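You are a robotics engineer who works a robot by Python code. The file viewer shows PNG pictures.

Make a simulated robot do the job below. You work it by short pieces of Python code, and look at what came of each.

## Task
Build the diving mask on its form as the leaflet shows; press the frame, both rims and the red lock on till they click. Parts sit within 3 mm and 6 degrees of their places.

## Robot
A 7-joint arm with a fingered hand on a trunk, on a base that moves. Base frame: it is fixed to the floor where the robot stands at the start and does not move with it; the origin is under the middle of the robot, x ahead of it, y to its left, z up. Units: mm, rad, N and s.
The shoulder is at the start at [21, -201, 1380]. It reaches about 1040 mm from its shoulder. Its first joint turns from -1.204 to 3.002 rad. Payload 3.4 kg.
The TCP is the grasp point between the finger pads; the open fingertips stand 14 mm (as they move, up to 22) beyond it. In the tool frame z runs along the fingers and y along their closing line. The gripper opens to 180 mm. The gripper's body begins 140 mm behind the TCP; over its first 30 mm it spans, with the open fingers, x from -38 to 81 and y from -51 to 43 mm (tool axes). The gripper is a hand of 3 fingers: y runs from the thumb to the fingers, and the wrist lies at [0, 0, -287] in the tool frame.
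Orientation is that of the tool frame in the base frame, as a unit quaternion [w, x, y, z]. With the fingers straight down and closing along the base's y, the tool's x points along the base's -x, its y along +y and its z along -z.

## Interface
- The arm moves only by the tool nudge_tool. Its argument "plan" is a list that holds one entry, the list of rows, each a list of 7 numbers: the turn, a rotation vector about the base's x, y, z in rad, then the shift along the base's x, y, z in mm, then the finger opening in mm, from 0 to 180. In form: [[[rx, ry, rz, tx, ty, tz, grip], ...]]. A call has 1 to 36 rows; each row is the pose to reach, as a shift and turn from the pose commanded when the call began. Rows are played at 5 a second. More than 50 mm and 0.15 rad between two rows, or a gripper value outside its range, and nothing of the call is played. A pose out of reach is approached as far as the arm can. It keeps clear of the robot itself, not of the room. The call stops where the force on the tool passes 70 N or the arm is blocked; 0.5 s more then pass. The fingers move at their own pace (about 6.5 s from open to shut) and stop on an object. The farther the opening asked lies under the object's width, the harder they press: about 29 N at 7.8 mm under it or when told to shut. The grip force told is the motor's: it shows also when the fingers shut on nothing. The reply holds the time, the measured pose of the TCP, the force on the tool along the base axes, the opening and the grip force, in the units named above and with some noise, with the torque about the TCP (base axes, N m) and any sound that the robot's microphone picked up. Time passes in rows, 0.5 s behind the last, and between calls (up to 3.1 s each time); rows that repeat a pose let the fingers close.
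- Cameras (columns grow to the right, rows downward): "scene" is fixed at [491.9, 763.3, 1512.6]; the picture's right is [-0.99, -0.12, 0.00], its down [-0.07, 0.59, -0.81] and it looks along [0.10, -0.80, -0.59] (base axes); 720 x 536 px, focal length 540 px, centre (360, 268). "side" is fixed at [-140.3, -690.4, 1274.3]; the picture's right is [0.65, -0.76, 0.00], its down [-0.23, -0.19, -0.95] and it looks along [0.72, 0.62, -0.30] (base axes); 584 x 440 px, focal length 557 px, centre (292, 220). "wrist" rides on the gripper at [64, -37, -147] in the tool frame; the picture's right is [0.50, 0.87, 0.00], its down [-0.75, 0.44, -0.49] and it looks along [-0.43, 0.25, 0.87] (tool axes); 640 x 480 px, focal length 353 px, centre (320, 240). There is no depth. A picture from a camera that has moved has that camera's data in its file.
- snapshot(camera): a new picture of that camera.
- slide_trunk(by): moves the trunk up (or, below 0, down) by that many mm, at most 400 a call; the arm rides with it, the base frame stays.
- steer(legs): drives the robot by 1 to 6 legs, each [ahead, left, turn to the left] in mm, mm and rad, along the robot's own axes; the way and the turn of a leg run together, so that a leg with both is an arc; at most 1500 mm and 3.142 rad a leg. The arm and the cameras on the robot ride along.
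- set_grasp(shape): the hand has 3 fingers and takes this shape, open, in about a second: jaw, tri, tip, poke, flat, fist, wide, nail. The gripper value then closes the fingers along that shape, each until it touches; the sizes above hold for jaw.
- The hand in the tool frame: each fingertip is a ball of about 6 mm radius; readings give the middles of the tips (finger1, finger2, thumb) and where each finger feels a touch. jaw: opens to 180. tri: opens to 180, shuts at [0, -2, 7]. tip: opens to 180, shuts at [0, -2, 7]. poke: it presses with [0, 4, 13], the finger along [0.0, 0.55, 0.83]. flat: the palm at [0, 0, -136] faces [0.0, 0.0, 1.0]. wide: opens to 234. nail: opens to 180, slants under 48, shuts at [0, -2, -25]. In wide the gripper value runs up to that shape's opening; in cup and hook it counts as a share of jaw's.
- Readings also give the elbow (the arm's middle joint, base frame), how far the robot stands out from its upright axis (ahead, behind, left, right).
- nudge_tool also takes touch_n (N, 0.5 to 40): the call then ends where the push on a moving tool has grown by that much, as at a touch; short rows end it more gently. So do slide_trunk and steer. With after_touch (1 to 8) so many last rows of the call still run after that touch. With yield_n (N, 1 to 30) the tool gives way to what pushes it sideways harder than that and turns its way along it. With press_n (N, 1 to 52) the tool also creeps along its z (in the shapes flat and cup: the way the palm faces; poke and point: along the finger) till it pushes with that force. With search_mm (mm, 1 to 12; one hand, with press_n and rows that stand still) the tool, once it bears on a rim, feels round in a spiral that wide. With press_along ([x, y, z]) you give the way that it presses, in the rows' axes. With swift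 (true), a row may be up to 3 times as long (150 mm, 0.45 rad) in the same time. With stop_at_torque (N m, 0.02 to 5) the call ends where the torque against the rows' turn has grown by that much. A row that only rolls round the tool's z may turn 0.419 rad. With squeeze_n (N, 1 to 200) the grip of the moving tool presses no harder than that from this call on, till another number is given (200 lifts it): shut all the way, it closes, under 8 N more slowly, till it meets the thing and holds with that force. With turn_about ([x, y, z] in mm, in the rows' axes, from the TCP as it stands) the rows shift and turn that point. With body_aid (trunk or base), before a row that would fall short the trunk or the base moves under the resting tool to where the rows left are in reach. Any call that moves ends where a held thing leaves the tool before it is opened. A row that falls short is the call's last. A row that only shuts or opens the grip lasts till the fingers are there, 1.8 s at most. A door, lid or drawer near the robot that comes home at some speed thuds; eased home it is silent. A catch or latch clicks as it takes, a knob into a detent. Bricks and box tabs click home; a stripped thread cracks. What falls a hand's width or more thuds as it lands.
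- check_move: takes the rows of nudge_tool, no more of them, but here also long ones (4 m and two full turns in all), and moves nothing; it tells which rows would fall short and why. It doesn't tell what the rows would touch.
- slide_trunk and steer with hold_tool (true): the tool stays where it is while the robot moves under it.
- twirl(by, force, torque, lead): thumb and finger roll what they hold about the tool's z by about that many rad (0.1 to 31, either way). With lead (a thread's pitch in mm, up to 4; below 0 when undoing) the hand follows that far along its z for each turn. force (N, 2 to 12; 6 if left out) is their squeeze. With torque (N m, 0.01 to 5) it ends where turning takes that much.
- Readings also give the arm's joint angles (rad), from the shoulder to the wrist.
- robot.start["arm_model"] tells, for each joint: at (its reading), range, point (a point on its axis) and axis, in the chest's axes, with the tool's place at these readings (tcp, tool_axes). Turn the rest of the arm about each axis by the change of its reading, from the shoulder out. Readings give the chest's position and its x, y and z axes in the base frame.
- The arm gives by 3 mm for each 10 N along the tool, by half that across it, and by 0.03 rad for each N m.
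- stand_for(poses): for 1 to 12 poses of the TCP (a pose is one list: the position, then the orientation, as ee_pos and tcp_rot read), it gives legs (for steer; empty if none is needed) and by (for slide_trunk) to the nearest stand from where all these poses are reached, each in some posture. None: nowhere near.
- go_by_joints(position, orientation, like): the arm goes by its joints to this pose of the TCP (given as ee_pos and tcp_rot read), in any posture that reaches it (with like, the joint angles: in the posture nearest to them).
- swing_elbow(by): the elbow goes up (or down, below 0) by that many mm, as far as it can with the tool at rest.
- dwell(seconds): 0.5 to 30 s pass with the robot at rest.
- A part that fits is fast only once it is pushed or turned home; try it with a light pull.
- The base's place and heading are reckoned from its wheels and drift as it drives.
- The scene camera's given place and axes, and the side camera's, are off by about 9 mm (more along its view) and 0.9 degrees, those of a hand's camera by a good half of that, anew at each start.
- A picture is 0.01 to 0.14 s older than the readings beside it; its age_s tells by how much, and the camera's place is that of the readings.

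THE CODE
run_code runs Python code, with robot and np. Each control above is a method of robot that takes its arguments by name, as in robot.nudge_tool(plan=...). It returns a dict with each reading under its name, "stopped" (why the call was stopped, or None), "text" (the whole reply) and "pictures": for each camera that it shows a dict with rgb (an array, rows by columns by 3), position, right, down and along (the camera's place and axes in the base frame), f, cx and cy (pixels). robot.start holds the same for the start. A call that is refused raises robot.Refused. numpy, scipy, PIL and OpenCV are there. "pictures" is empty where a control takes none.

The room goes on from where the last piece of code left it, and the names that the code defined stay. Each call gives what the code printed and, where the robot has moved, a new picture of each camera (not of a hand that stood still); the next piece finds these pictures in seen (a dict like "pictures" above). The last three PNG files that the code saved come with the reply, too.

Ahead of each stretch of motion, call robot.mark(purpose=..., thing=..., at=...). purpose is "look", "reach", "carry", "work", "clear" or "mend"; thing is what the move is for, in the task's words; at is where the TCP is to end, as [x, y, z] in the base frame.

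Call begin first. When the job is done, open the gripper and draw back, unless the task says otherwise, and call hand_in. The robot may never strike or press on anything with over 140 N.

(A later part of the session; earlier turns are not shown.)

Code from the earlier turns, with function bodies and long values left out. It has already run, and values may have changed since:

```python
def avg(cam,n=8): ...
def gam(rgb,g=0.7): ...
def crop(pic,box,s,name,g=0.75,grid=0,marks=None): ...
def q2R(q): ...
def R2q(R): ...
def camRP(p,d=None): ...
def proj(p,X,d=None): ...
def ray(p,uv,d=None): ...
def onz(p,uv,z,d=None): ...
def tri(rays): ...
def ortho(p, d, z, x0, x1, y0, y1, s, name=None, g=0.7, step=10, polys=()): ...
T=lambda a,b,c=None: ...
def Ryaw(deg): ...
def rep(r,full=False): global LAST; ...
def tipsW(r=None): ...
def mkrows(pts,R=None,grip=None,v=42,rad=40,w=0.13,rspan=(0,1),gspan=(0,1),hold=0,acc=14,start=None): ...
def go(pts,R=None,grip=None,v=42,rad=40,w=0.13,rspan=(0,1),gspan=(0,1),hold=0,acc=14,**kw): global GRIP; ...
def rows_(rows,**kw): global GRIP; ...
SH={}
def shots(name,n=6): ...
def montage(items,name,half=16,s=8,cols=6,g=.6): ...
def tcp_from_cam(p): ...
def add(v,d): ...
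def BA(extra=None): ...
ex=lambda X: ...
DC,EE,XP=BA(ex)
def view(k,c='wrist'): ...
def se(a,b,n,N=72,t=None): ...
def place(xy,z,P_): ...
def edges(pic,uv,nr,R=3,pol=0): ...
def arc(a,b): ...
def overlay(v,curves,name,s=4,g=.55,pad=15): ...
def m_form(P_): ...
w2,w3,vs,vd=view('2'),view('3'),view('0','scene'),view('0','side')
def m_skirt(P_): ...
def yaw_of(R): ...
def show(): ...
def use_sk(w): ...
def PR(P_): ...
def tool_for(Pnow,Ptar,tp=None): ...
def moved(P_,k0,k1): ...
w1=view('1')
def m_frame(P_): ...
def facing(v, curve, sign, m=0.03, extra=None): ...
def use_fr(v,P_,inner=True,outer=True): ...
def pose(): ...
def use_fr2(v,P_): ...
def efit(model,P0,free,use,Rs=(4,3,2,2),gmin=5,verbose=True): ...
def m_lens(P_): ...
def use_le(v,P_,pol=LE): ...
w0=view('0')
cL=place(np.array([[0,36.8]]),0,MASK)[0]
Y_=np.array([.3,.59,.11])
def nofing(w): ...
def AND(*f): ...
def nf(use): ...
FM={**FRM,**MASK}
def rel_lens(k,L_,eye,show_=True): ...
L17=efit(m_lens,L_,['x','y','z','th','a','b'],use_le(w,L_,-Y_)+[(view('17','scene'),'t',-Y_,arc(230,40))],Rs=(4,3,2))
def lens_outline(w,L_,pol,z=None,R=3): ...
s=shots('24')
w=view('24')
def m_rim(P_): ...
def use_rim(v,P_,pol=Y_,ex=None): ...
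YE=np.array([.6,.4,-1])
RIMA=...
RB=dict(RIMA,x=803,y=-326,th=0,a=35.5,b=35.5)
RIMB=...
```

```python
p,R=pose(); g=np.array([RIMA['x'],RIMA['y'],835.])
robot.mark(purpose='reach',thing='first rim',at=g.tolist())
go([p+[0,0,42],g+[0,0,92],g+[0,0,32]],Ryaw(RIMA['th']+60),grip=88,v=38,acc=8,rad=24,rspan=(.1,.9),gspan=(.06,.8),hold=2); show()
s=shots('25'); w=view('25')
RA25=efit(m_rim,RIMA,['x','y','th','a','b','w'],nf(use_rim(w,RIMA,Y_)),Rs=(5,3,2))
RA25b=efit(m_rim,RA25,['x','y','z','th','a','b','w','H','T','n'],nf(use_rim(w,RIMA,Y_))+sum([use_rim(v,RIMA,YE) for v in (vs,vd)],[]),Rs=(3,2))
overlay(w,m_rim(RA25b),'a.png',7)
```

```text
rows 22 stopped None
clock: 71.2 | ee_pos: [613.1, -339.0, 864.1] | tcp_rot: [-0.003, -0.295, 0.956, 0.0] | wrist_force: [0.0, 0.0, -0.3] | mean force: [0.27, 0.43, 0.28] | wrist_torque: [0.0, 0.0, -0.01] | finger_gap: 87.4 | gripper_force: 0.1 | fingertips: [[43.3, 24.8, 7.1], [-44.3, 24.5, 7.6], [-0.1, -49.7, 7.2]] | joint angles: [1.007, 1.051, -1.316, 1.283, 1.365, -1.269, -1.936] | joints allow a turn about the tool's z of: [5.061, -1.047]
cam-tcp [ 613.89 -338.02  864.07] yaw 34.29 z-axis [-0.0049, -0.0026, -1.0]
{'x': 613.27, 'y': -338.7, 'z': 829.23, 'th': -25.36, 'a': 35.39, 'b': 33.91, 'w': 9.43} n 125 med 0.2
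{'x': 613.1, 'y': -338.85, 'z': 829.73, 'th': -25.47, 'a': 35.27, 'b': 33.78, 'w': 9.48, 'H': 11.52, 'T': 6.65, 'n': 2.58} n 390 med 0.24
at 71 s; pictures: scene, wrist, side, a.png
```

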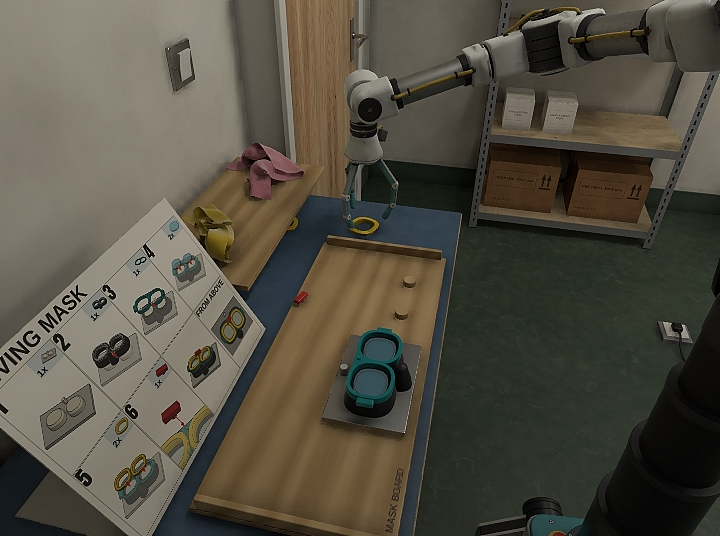

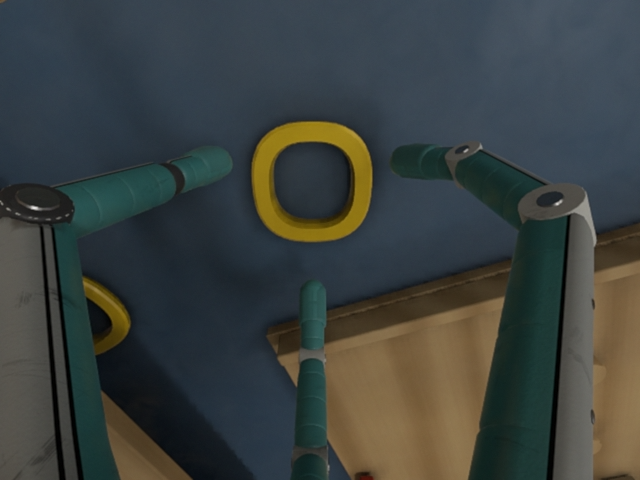

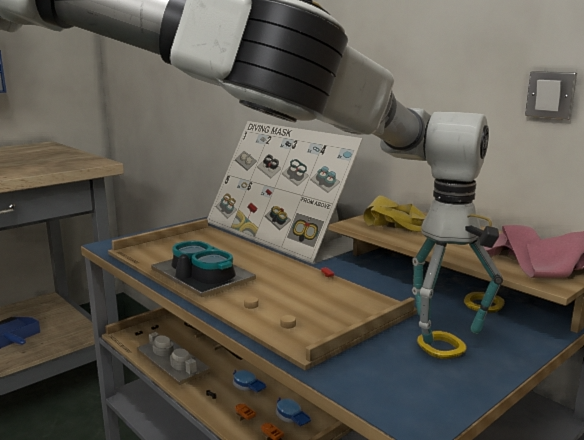

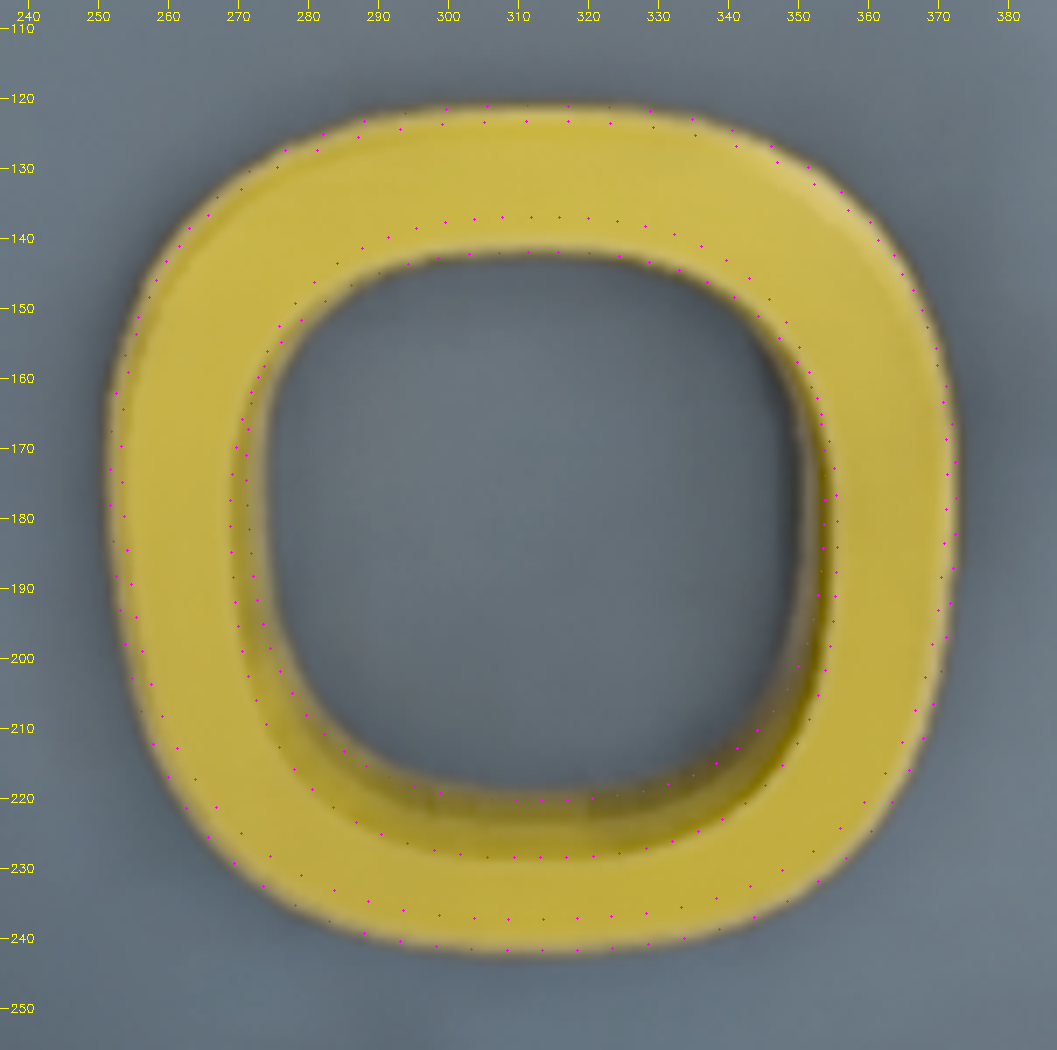

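```python
RIMA=RA25b; g=np.array([613.2,-338.6,835.0])
go([g+[0,0,10],g],Ryaw(-25.7+60),grip=84,v=11,acc=4,hold=1); show()
r=rows_([[0,0,0,0,0,0,58]]*2,squeeze_n=8); show()
s=shots('26'); w=view('26')
RA26=efit(m_rim,RIMA,['x','y','z','th'],nf(use_rim(w,RIMA,Y_)),Rs=(5,3,2))
crop(s['side'],(400,270,520,375),10,'b.png')
```

```text
rows 5 stopped None
clock: 72.4 | ee_pos: [614.4, -338.7, 835.2] | tcp_rot: [0.0, -0.29, 0.957, -0.001] | wrist_force: [0.6, -0.8, 0.2] | wrist_torque: [0.02, 0.03, 0.04] | finger_gap: 83.5 | gripper_force: 0.1 | fingertips: [[42.0, 24.8, 7.5], [-42.1, 24.6, 7.2], [-0.6, -47.7, 7.5]] | joint angles: [0.969, 1.021, -1.318, 1.23, 1.356, -1.215, -1.944] | joints allow a turn about the tool's z of: [5.061, -1.047]
cam-tcp [ 614.49 -337.99  835.17] yaw 33.76 z-axis [0.0021, -0.0008, -1.0]
stopped None
clock: 73.4 | ee_pos: [614.4, -338.6, 835.2] | tcp_rot: [0.001, -0.29, 0.957, -0.001] | wrist_force: [0.4, -0.5, -0.3] | mean force: [-0.17, -0.06, 0.14] | wrist_torque: [-0.02, 0.01, 0.0] | finger_gap: 67.8 | gripper_force: 8.4 | fingertips: [[34.4, 21.2, 7.6], [-34.9, 19.8, 6.9], [-0.1, -38.7, 6.9]] | touch: [[31.2, 17.9, 7.5], [-30.2, 18.5, 6.2], [0.4, -35.4, 6.9]] | joint angles: [0.969, 1.021, -1.318, 1.23, 1.356, -1.213, -1.944] | joints allow a turn about the tool's z of: [5.061, -1.047]
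cam-tcp [ 614.46 -337.91  835.17] yaw 33.76 z-axis [0.0032, -0.0006, -1.0]
{'x': 613.56, 'y': -337.32, 'z': 829.76, 'th': -25.24} n 91 med 0.15
at 73 s; pictures: scene, wrist, side, b.png
```

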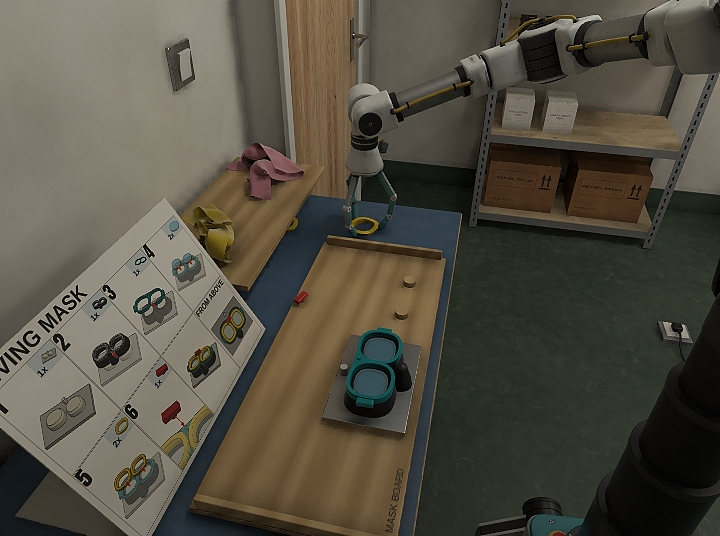

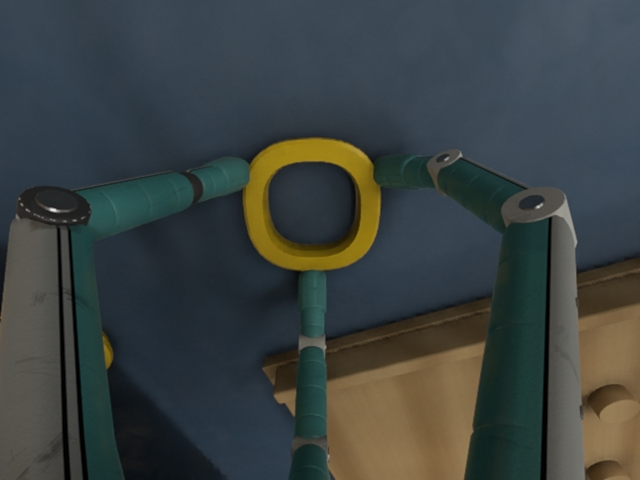

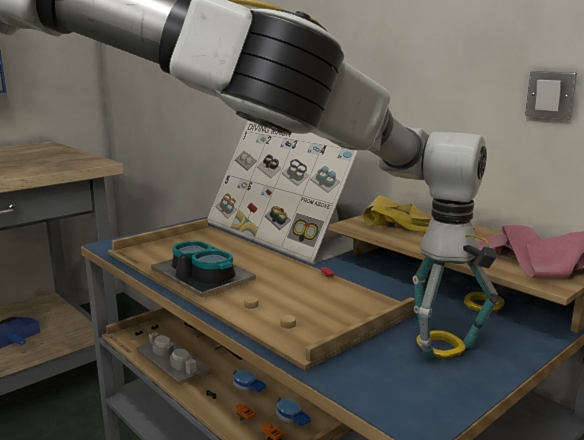

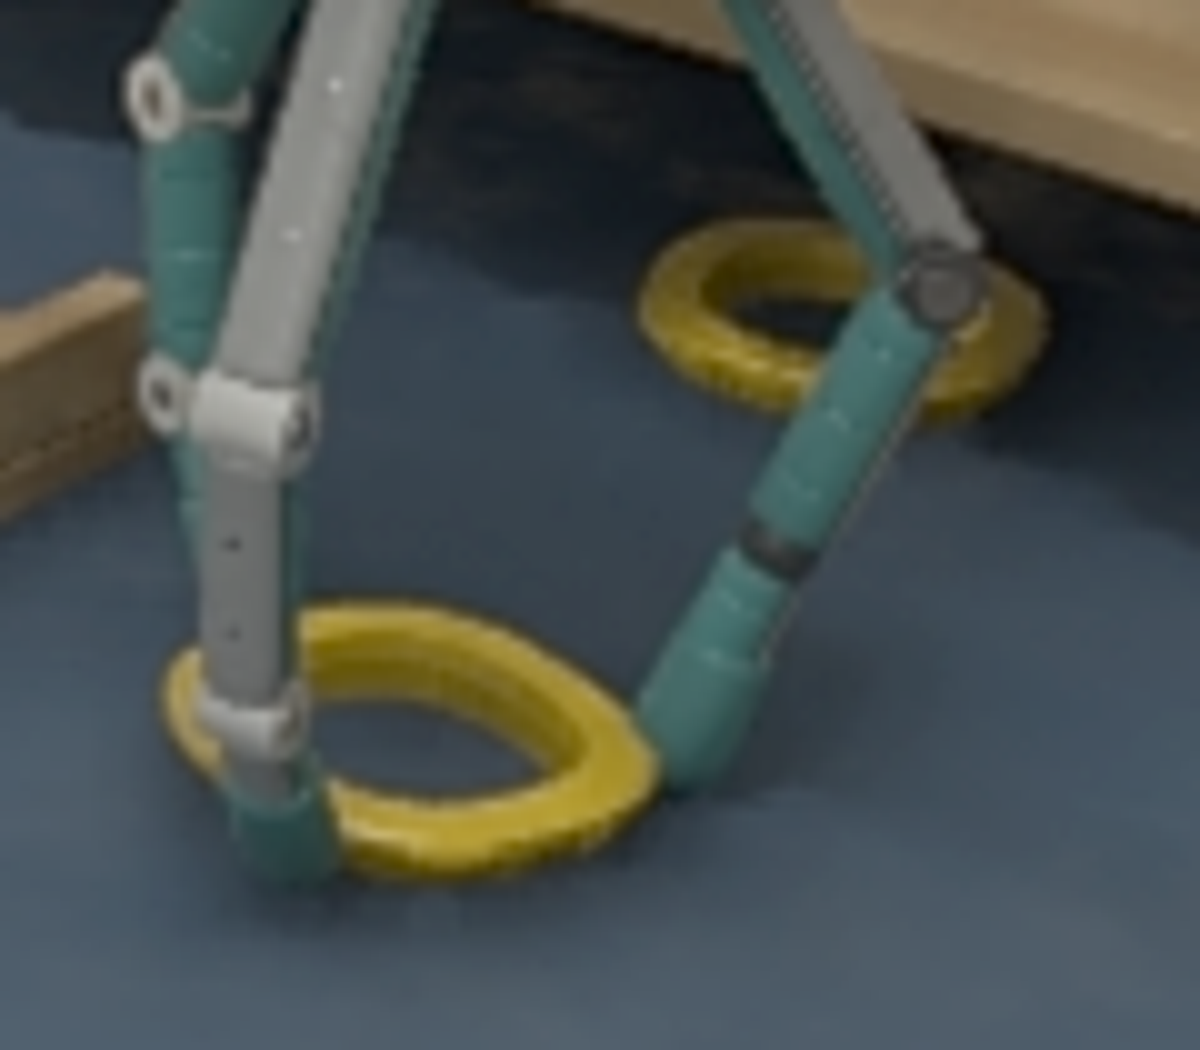

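```python
tar=dict(x=cL[0],y=cL[1],z=897,th=-6.0)
pt,Rt=tool_for(RA26,tar,tcp_from_cam(SH['26']['wrist'])); p,R=pose(); print(pt,yaw_of(Rt))
robot.mark(purpose='carry',thing='first rim',at=(pt-[0,0,9]).tolist())
go([p+[0,0,80],pt+[0,0,26],pt],Ryaw(yaw_of(Rt)),v=38,acc=8,rad=28,rspan=(.15,.85),hold=2); show()
s=shots('27'); w=view('27')
R_=moved(RA26,'26','27')
RA27=efit(m_rim,R_,['x','y','z','th'],nf([(a,b,np.sign(c[0])*np.array([1,.1,-.6]),d) for a,b,c,d in use_rim(w,R_,Y_)]),Rs=(4,3,2)); print({k:round(float(R_[k]),2) for k in('x','y','z','th','rx','ry')})
crop(s['wrist'],(190,0,440,310),4.5,'a.png',g=.6,grid=10)
```

```text
[541.92 193.22 902.37] 53.037294972127945
rows 24 stopped None
clock: 78.8 | ee_pos: [539.4, 191.2, 903.0] | tcp_rot: [-0.001, -0.448, 0.894, 0.001] | wrist_force: [0.5, -0.3, 0.3] | mean force: [0.06, -0.18, -0.06] | wrist_torque: [0.0, -0.01, 0.03] | finger_gap: 67.7 | gripper_force: 7.5 | fingertips: [[34.7, 20.5, 7.1], [-34.9, 19.8, 6.9], [-0.4, -39.4, 6.9]] | touch: [[31.6, 18.2, 6.7], [-29.6, 18.8, 7.4], [0.2, -35.3, 6.9]] | joint angles: [1.052, 0.469, -1.47, 1.895, 1.091, -1.585, -1.094] | joints allow a turn about the tool's z of: [4.363, -1.92]
cam-tcp [539.49 192.57 903.06] yaw 53.18 z-axis [-0.0032, 0.0015, -1.0]
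{'x': 538.79, 'y': 193.26, 'z': 897.09, 'th': -4.67} n 94 med 0.14
{'x': 538.67, 'y': 193.53, 'z': 897.76, 'th': -5.91, 'rx': 0.04, 'ry': 0.43}
at 79 s; pictures: scene, wrist, side, a.png
```

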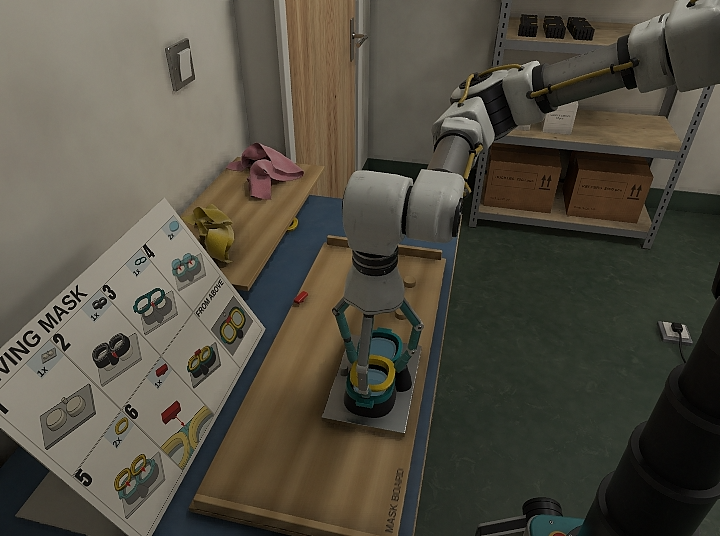

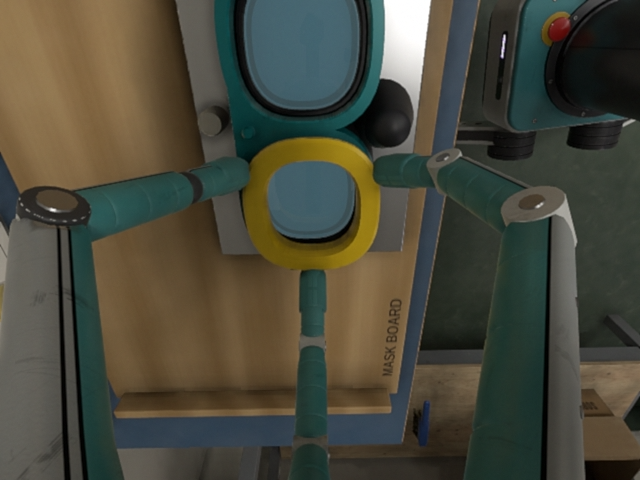

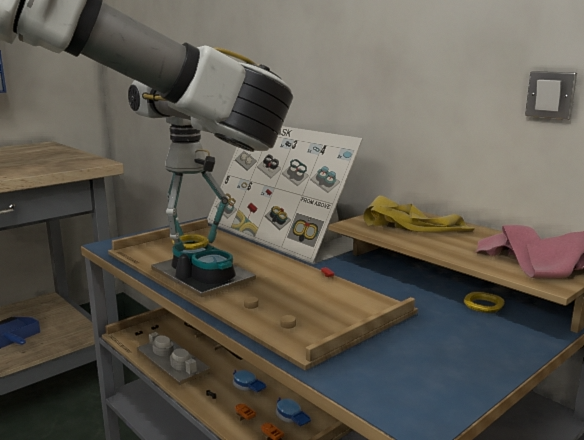

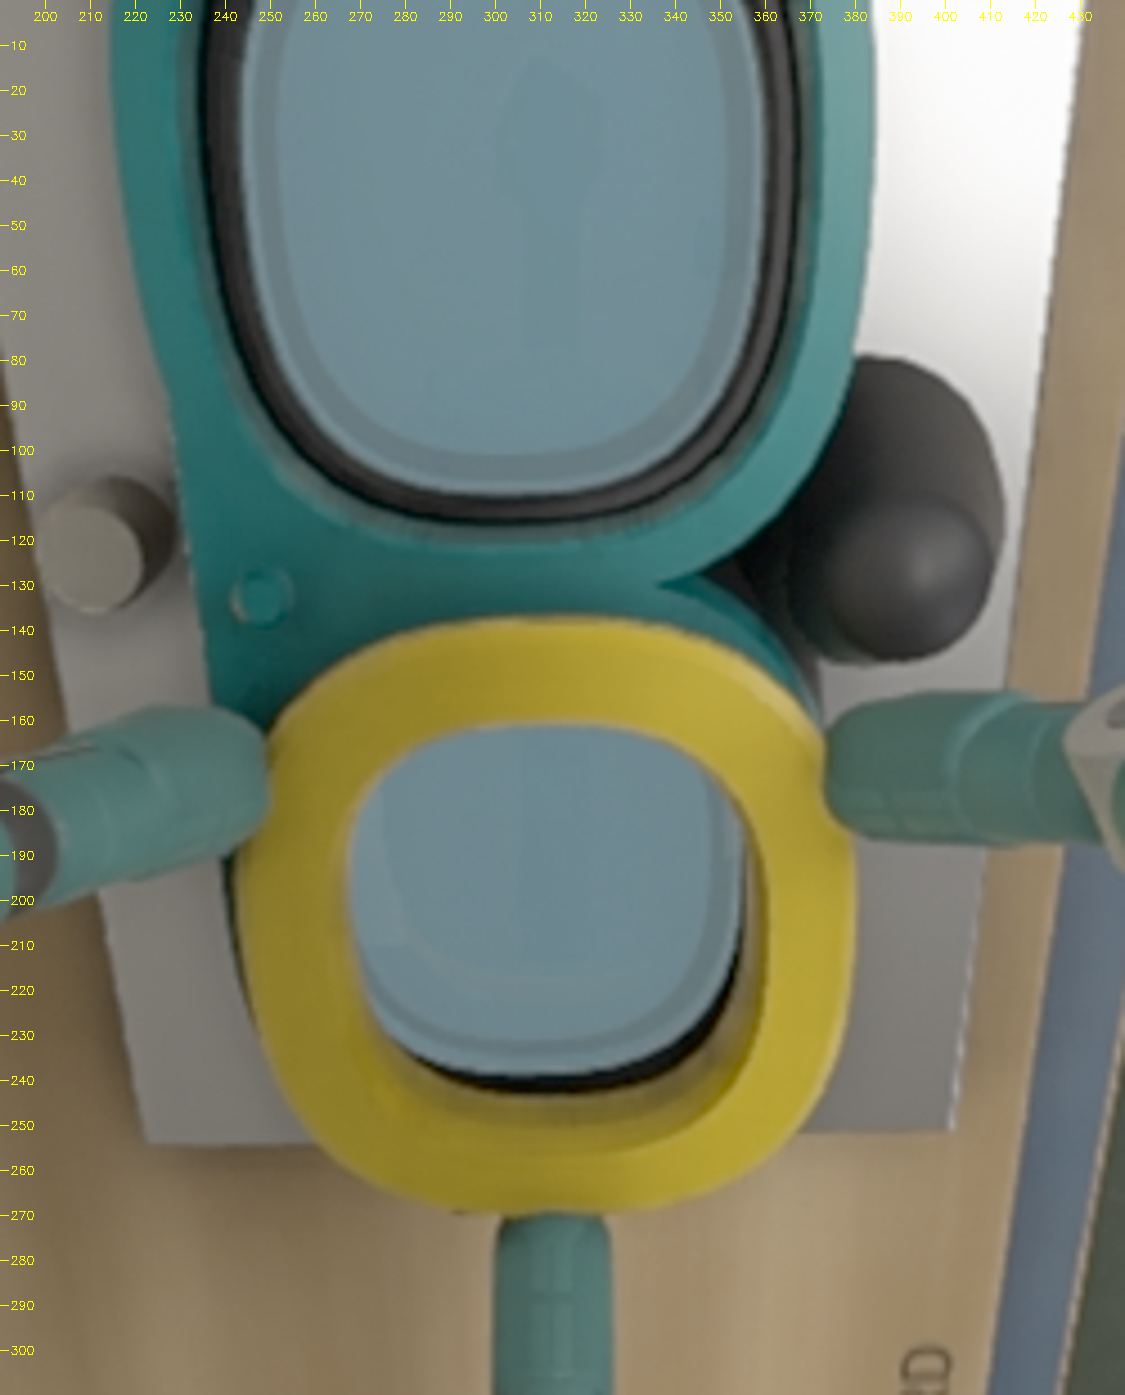

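```python
LL=efit(m_lens,dict(L17,th=-6,z=873.7),['x','y'],[(w,'t',-Y_,arc(60,150))],Rs=(4,3,2))
LR=efit(m_lens,dict(L17,x=533.5,y=119.5,th=-6,z=873.7),['x','y'],[(w,'t',-Y_,arc(-20,200))],Rs=(4,3,2))
F27=efit(m_frame,dict(FM,z=880.5),['x','y','z'],[(w,'otR',Y_,arc(-20,30)),(w,'otR',Y_,arc(160,200)),(w,'otR',-Y_,arc(120,140))],Rs=(4,3,2))
print(place(np.array([[0,36.8]]),0,F27))
for n,uv in (('pD',(222.4,254.2)),('pC',(402.2,251.5)),('peg',(210,124))): print(n,onz(w[0],uv,XP[n][2],w[1])-XP[n])
print('hole',onz(w[0],(248.3,132.5),881,w[1]))
```

```text
{'x': 541.19, 'y': 193.4, 'z': 873.7, 'th': -6.0} n 19 med 0.05
{'x': 533.77, 'y': 120.88, 'z': 873.7, 'th': -6.0} n 45 med 0.2
{'x': 537.96, 'y': 157.84, 'z': 880.02, 'th': -6.0} n 25 med 0.16
[[541.8  194.44 880.02]]
pD [-0.67  1.17  0.  ]
pC [-0.06  2.3   0.  ]
peg [-0.39  1.96  0.  ]
hole [564.8 154.7 881. ]
at 79 s; pictures: none, as the robot has not moved
```

```python
r=rows_([[0,0,-0.004,1.6,0.3,-0.3,58]]+[[0,0,-0.007,2.6,0.5,-d,58] for d in (1,2.5,4,5.5,7,8.5,10,11,12,13,14,15,16)],touch_n=7); show()
s=shots('28'); w=view('28')
def rimfit(k,P_,free=('x','y','z','th'),extra=True):
    w=view(k); ch=lambda U:[(a,b,np.sign(c[0])*np.array([1,.1,-.6]),d) for a,b,c,d in U]
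    return efit(m_rim,P_,list(free),nf(ch(use_rim(w,P_,Y_)))+(ch(use_rim(view(k,'scene'),P_,Y_))+ch(use_rim(view(k,'side'),P_,Y_)) if extra else []),Rs=(4,3,2))
RA28=rimfit('28',moved(RA27,'27','28'),('x','y','z','th','rx','ry'))
crop(s['wrist'],(190,60,440,310),4.5,'a.png',g=.6,grid=10); crop(s['scene'],(330,320,420,425),10,'b.png',g=.5,grid=10); crop(s['side'],(160,220,250,290),12,'c.png',g=.5,grid=10)
```

```text
stopped stopped in row 11: the force on the tool changed by as much as was asked; the commanded pose now lies on the row's line, as far along as the tool got
clock: 81.6 | ee_pos: [543.8, 193.8, 894.9] | tcp_rot: [-0.001, -0.446, 0.895, 0.0] | wrist_force: [2.2, 0.0, 0.9] | wrist_torque: [-0.01, 0.02, -0.02] | finger_gap: 67.8 | gripper_force: 7.8 | fingertips: [[34.7, 20.5, 7.1], [-34.9, 19.8, 6.9], [-0.4, -39.4, 6.9]] | touch: [[32.3, 18.3, 6.8], [-30.8, 18.2, 7.2], [2.0, -36.5, 8.4]] | joint angles: [1.045, 0.463, -1.477, 1.873, 1.077, -1.573, -1.101] | joints allow a turn about the tool's z of: [4.538, -1.92] | stopped in row 11: the force on the tool changed by as much as was asked; the commanded pose now lies on the row's line, as far along as the tool got
cam-tcp [543.4  193.13 895.21] yaw 52.91 z-axis [-0.0016, -0.0002, -1.0]
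{'x': 542.51, 'y': 191.48, 'z': 890.4, 'th': -4.71, 'rx': -0.53, 'ry': 1.35} n 322 med 0.33
at 82 s; pictures: scene, wrist, side, a.png, b.png, c.png
```

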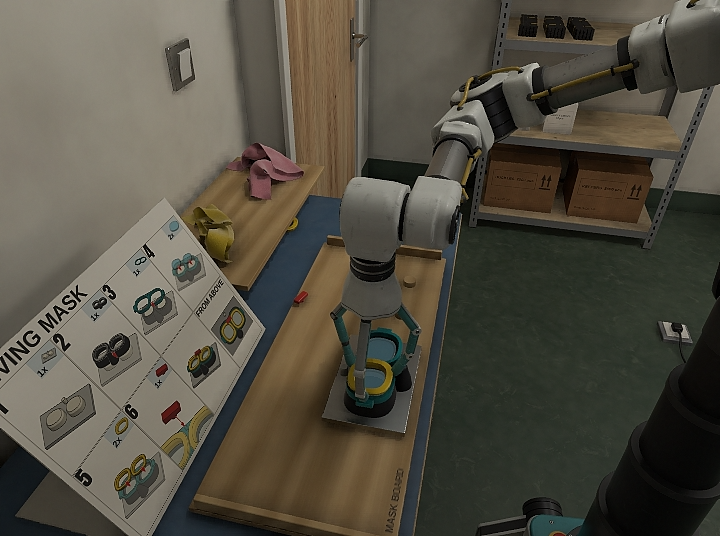

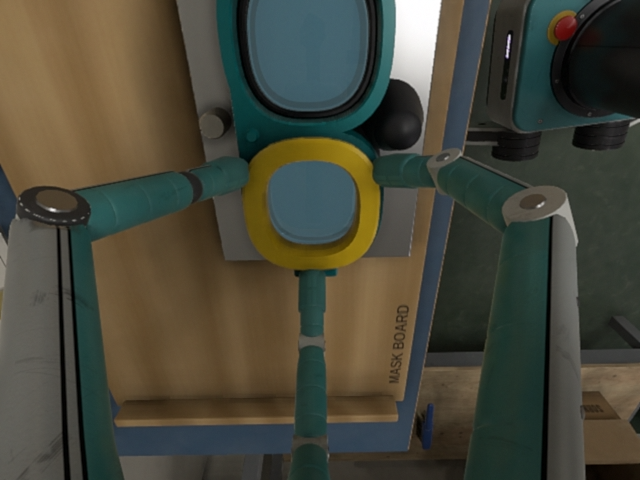

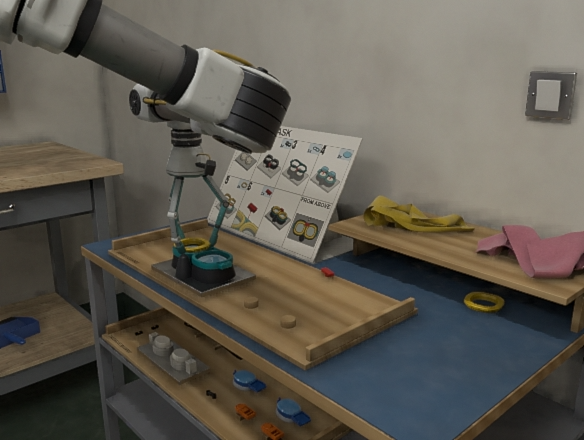

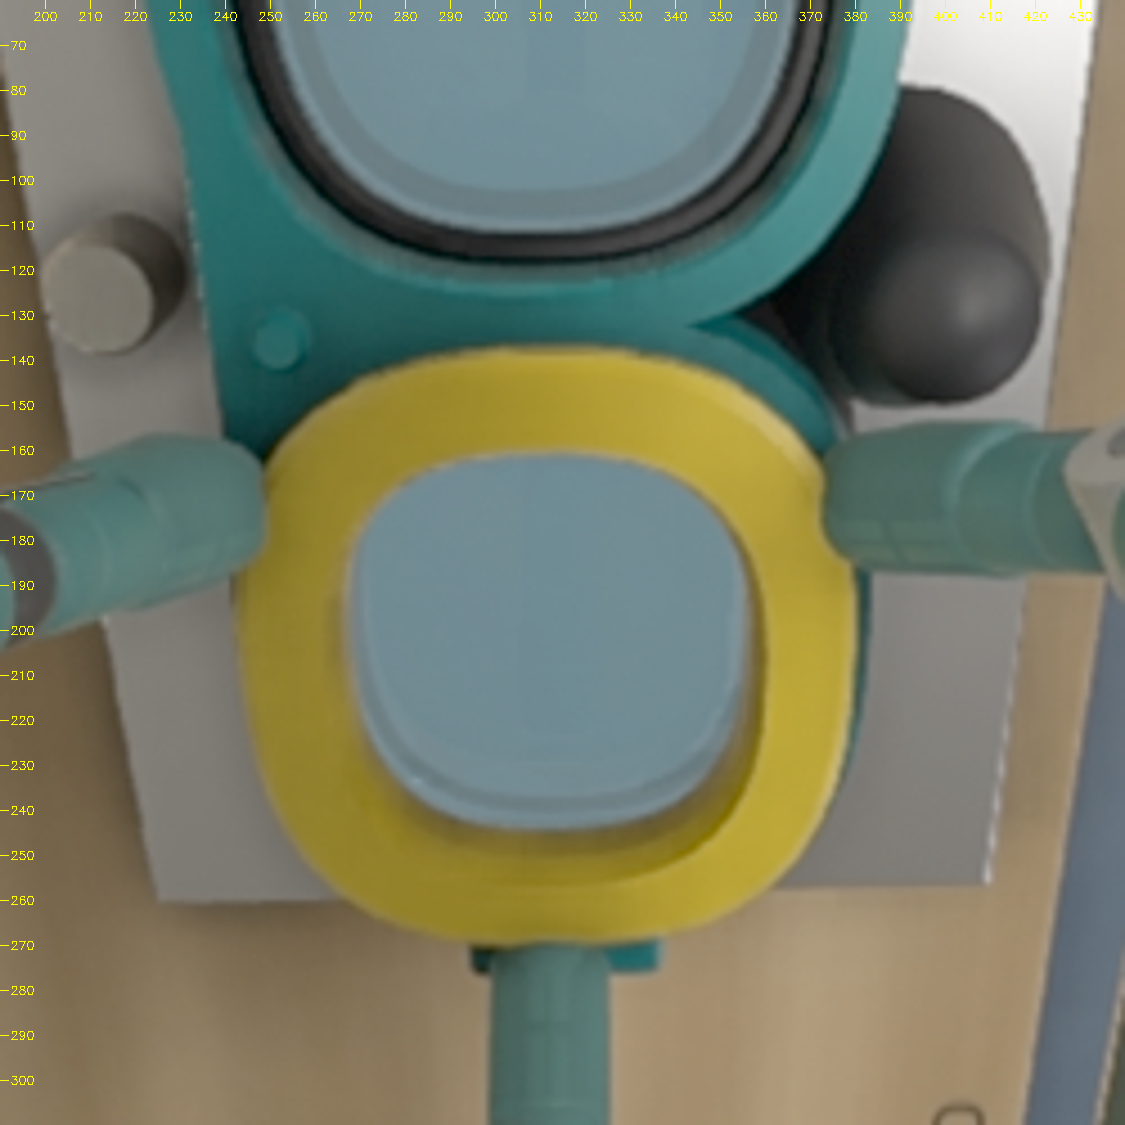

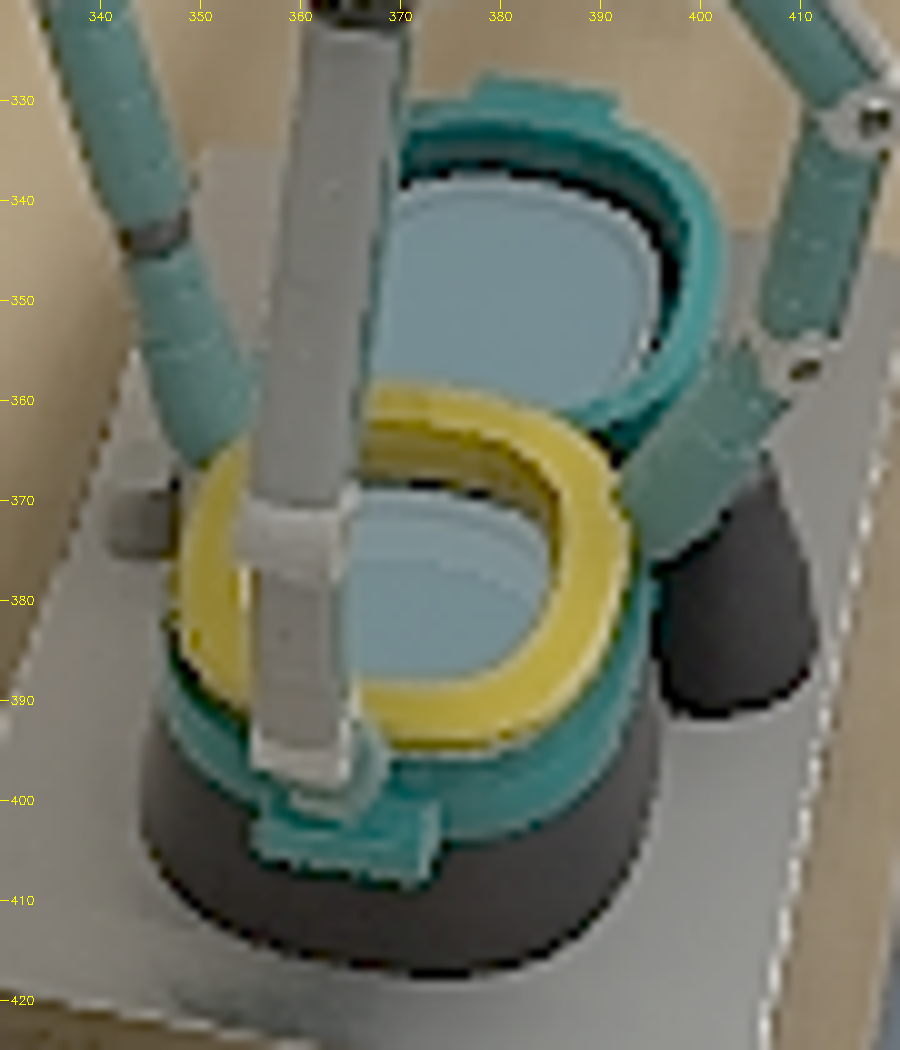

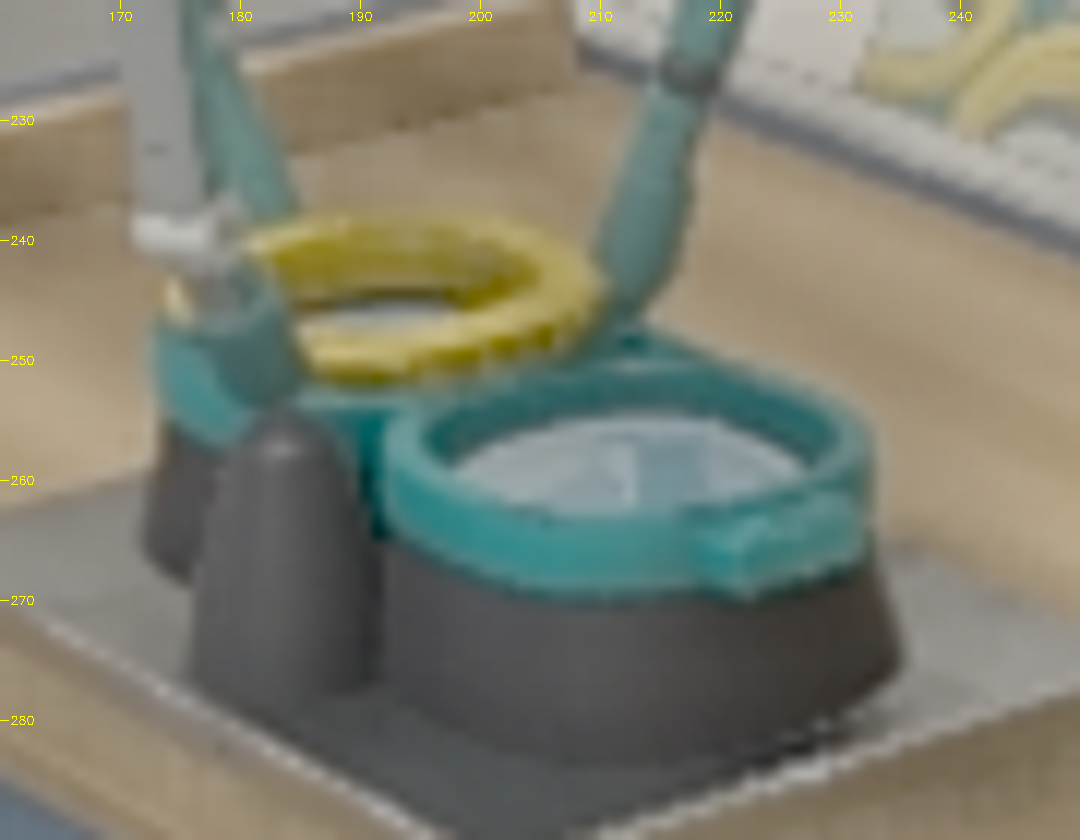

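```python
r=rows_([[0,0,0,-0.9,0,0.8,58],[0,0,0,-0.9,0,0.8,77]])
robot.mark(purpose='work',thing='first rim',at=[541.3,193,900])
r=rows_([[0,0,0,0,0,6,77],[0,0,0,-0.6,0,12,77],[0,0,0,-0.6,0,12,50]]); show()
s=shots('29'); w=view('29')
RA29=rimfit('29',dict(RA28,z=887,rx=0,ry=0,x=541.3,y=192.5),('x','y','z','th','rx','ry'))
crop(s['wrist'],(190,60,440,310),4.5,'a.png',g=.6,grid=10); crop(s['scene'],(330,320,420,425),10,'b.png',g=.5,grid=10); crop(s['side'],(160,220,250,290),12,'c.png',g=.5,grid=10)
```

```text
stopped None
clock: 82.8 | ee_pos: [540.9, 192.1, 896.8] | tcp_rot: [0.0, -0.445, 0.896, 0.0] | wrist_force: [0.1, -0.1, 1.0] | wrist_torque: [-0.02, -0.01, -0.03] | finger_gap: 76.1 | gripper_force: 0.1 | fingertips: [[37.5, 21.1, 7.8], [-38.0, 21.7, 7.1], [0.1, -44.2, 6.9]] | joint angles: [1.045, 0.464, -1.475, 1.878, 1.079, -1.574, -1.096] | joints allow a turn about the tool's z of: [4.538, -1.92]
stopped None
clock: 85.1 | ee_pos: [540.9, 192.1, 908.5] | tcp_rot: [0.0, -0.445, 0.896, 0.0] | wrist_force: [0.3, 0.6, -0.5] | wrist_torque: [0.0, -0.01, -0.02] | finger_gap: 48.4 | gripper_force: 0.0 | fingertips: [[27.5, 14.9, 7.4], [-26.5, 14.3, 6.8], [-0.5, -31.0, 6.5]] | joint angles: [1.058, 0.469, -1.463, 1.899, 1.096, -1.593, -1.089] | joints allow a turn about the tool's z of: [4.363, -1.92]
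cam-tcp [541.05 192.69 909.26] yaw 52.88 z-axis [-0.001, 0.001, -1.0]
{'x': 541.15, 'y': 192.7, 'z': 888.66, 'th': -5.0, 'rx': 0.04, 'ry': 0.96} n 330 med 0.36
at 85 s; pictures: scene, wrist, side, a.png, b.png, c.png
```

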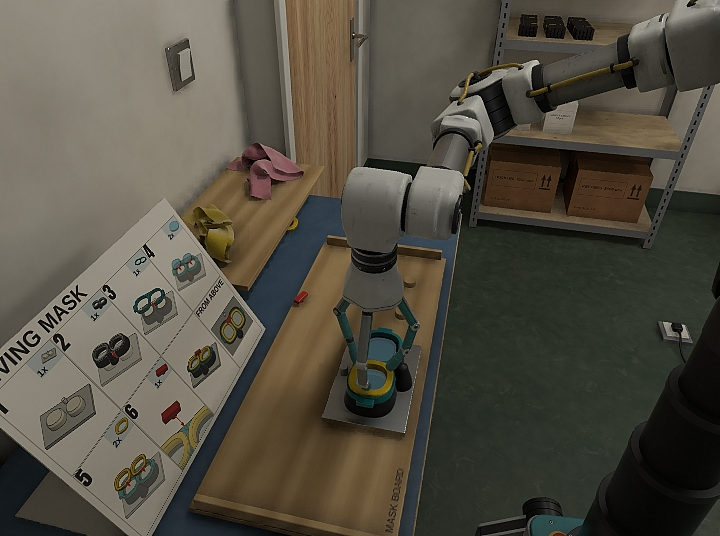

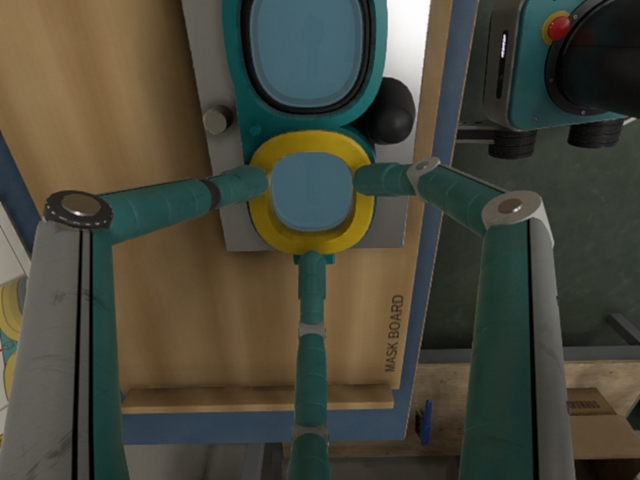

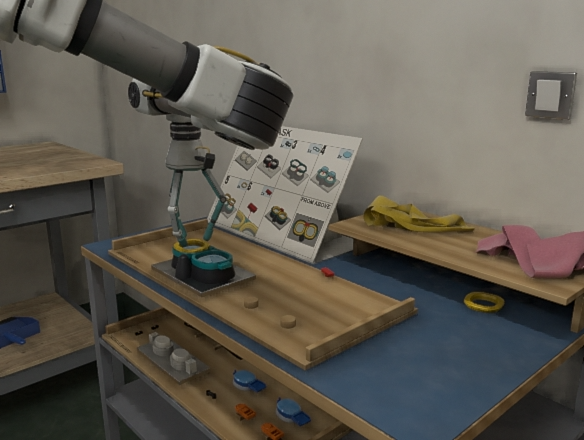

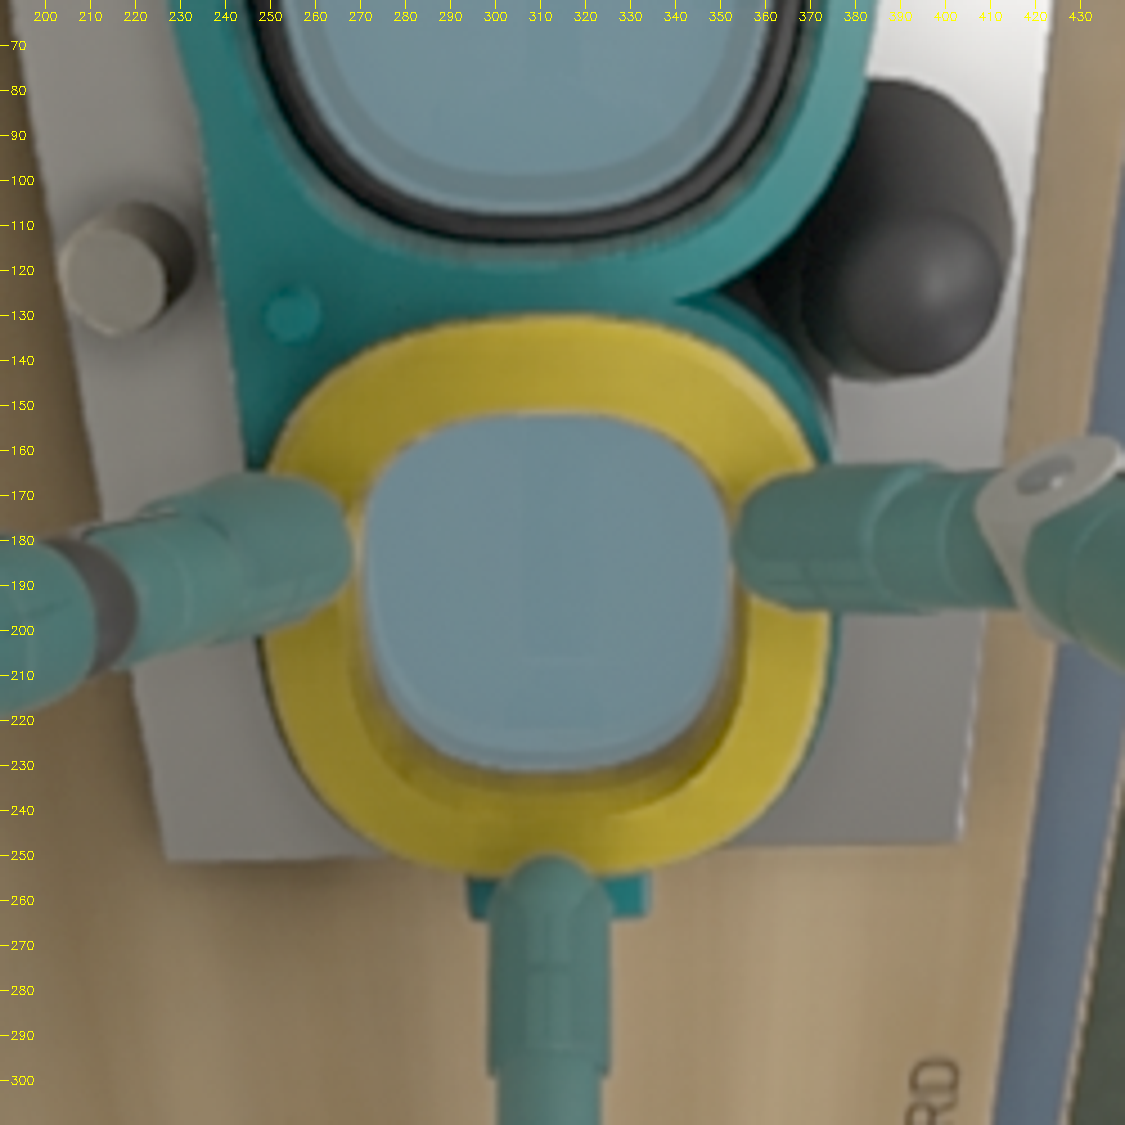

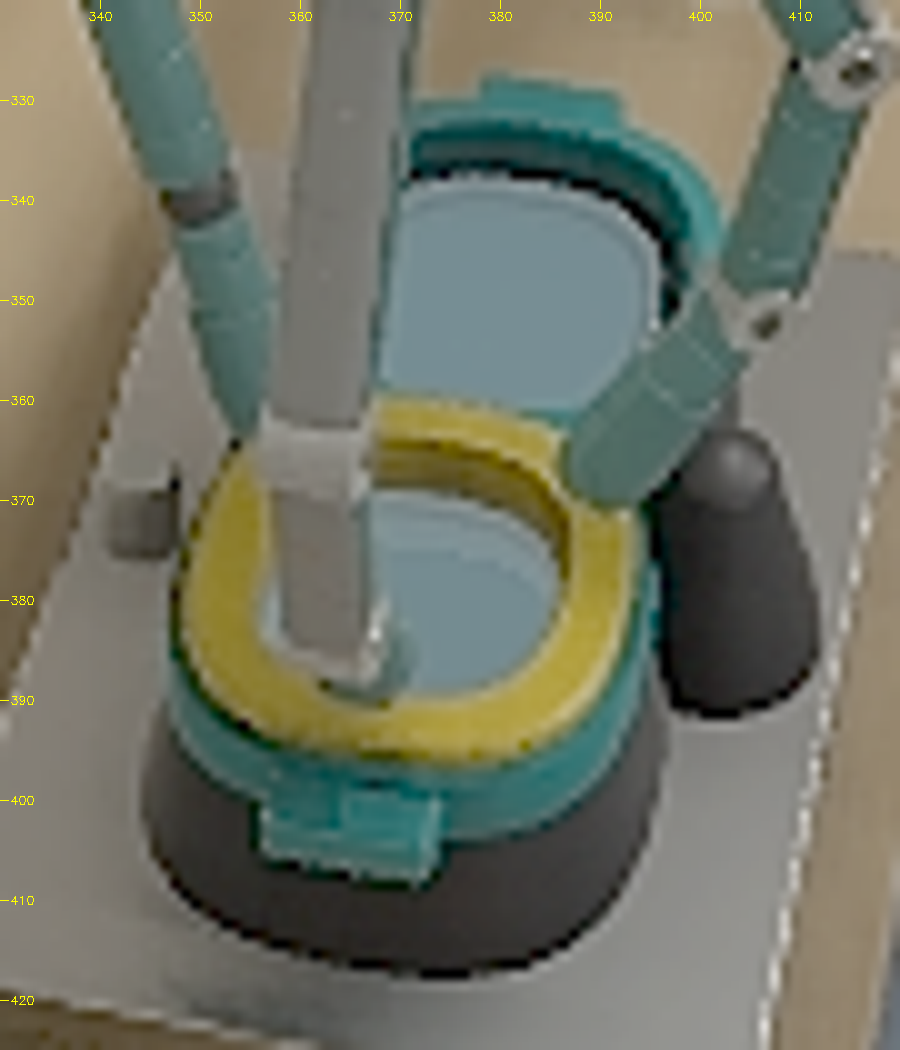

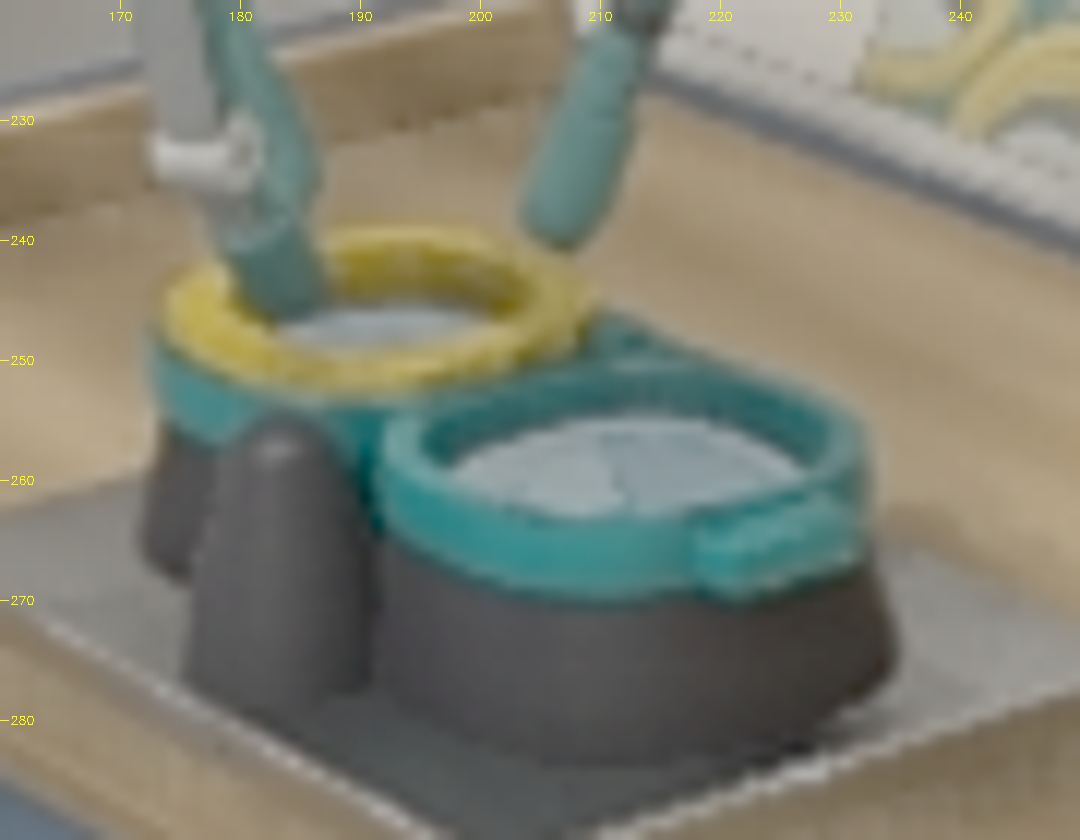

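```python
r=rows_([[0,0,0,0,0,-d,50] for d in (2.5,4.5,6,7.5,9,10.5,12,13.5,15,16.5,18,19.5,21)],touch_n=18); show()
s=shots('30'); w=view('30')
RA30=rimfit('30',dict(RA29,z=886),('x','y','z','th','rx','ry'))
crop(s['scene'],(330,320,420,425),10,'b.png',g=.5,grid=10); crop(s['side'],(160,220,250,290),12,'c.png',g=.5,grid=10)
```

```text
stopped stopped in row 11: the force on the tool changed by as much as was asked; the commanded pose now lies on the row's line, as far along as the tool got
clock: 87.9 | ee_pos: [540.8, 192.6, 902.4] | tcp_rot: [-0.003, -0.446, 0.895, 0.0] | wrist_force: [-0.6, -1.3, 4.1] | wrist_torque: [-0.04, 0.02, -0.04] | finger_gap: 49.1 | gripper_force: 0.1 | fingertips: [[27.1, 15.3, 8.2], [-29.4, 14.7, 6.6], [-0.4, -32.3, 7.6]] | touch: [[27.0, 15.9, 14.3], [-27.7, 17.7, 14.9], [-0.9, -33.6, 13.7]] | joint angles: [1.051, 0.461, -1.47, 1.881, 1.087, -1.585, -1.096] | joints allow a turn about the tool's z of: [4.363, -1.92] | heard: snap | stopped in row 11: the force on the tool changed by as much as was asked; the commanded pose now lies on the row's line, as far along as the tool got
cam-tcp [540.97 193.18 902.5 ] yaw 52.99 z-axis [-0.0046, -0.0011, -1.0]
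{'x': 540.95, 'y': 192.36, 'z': 886.93, 'th': -4.82, 'rx': -0.53, 'ry': 0.93} n 322 med 0.37
at 88 s; pictures: scene, wrist, side, b.png, c.png
```

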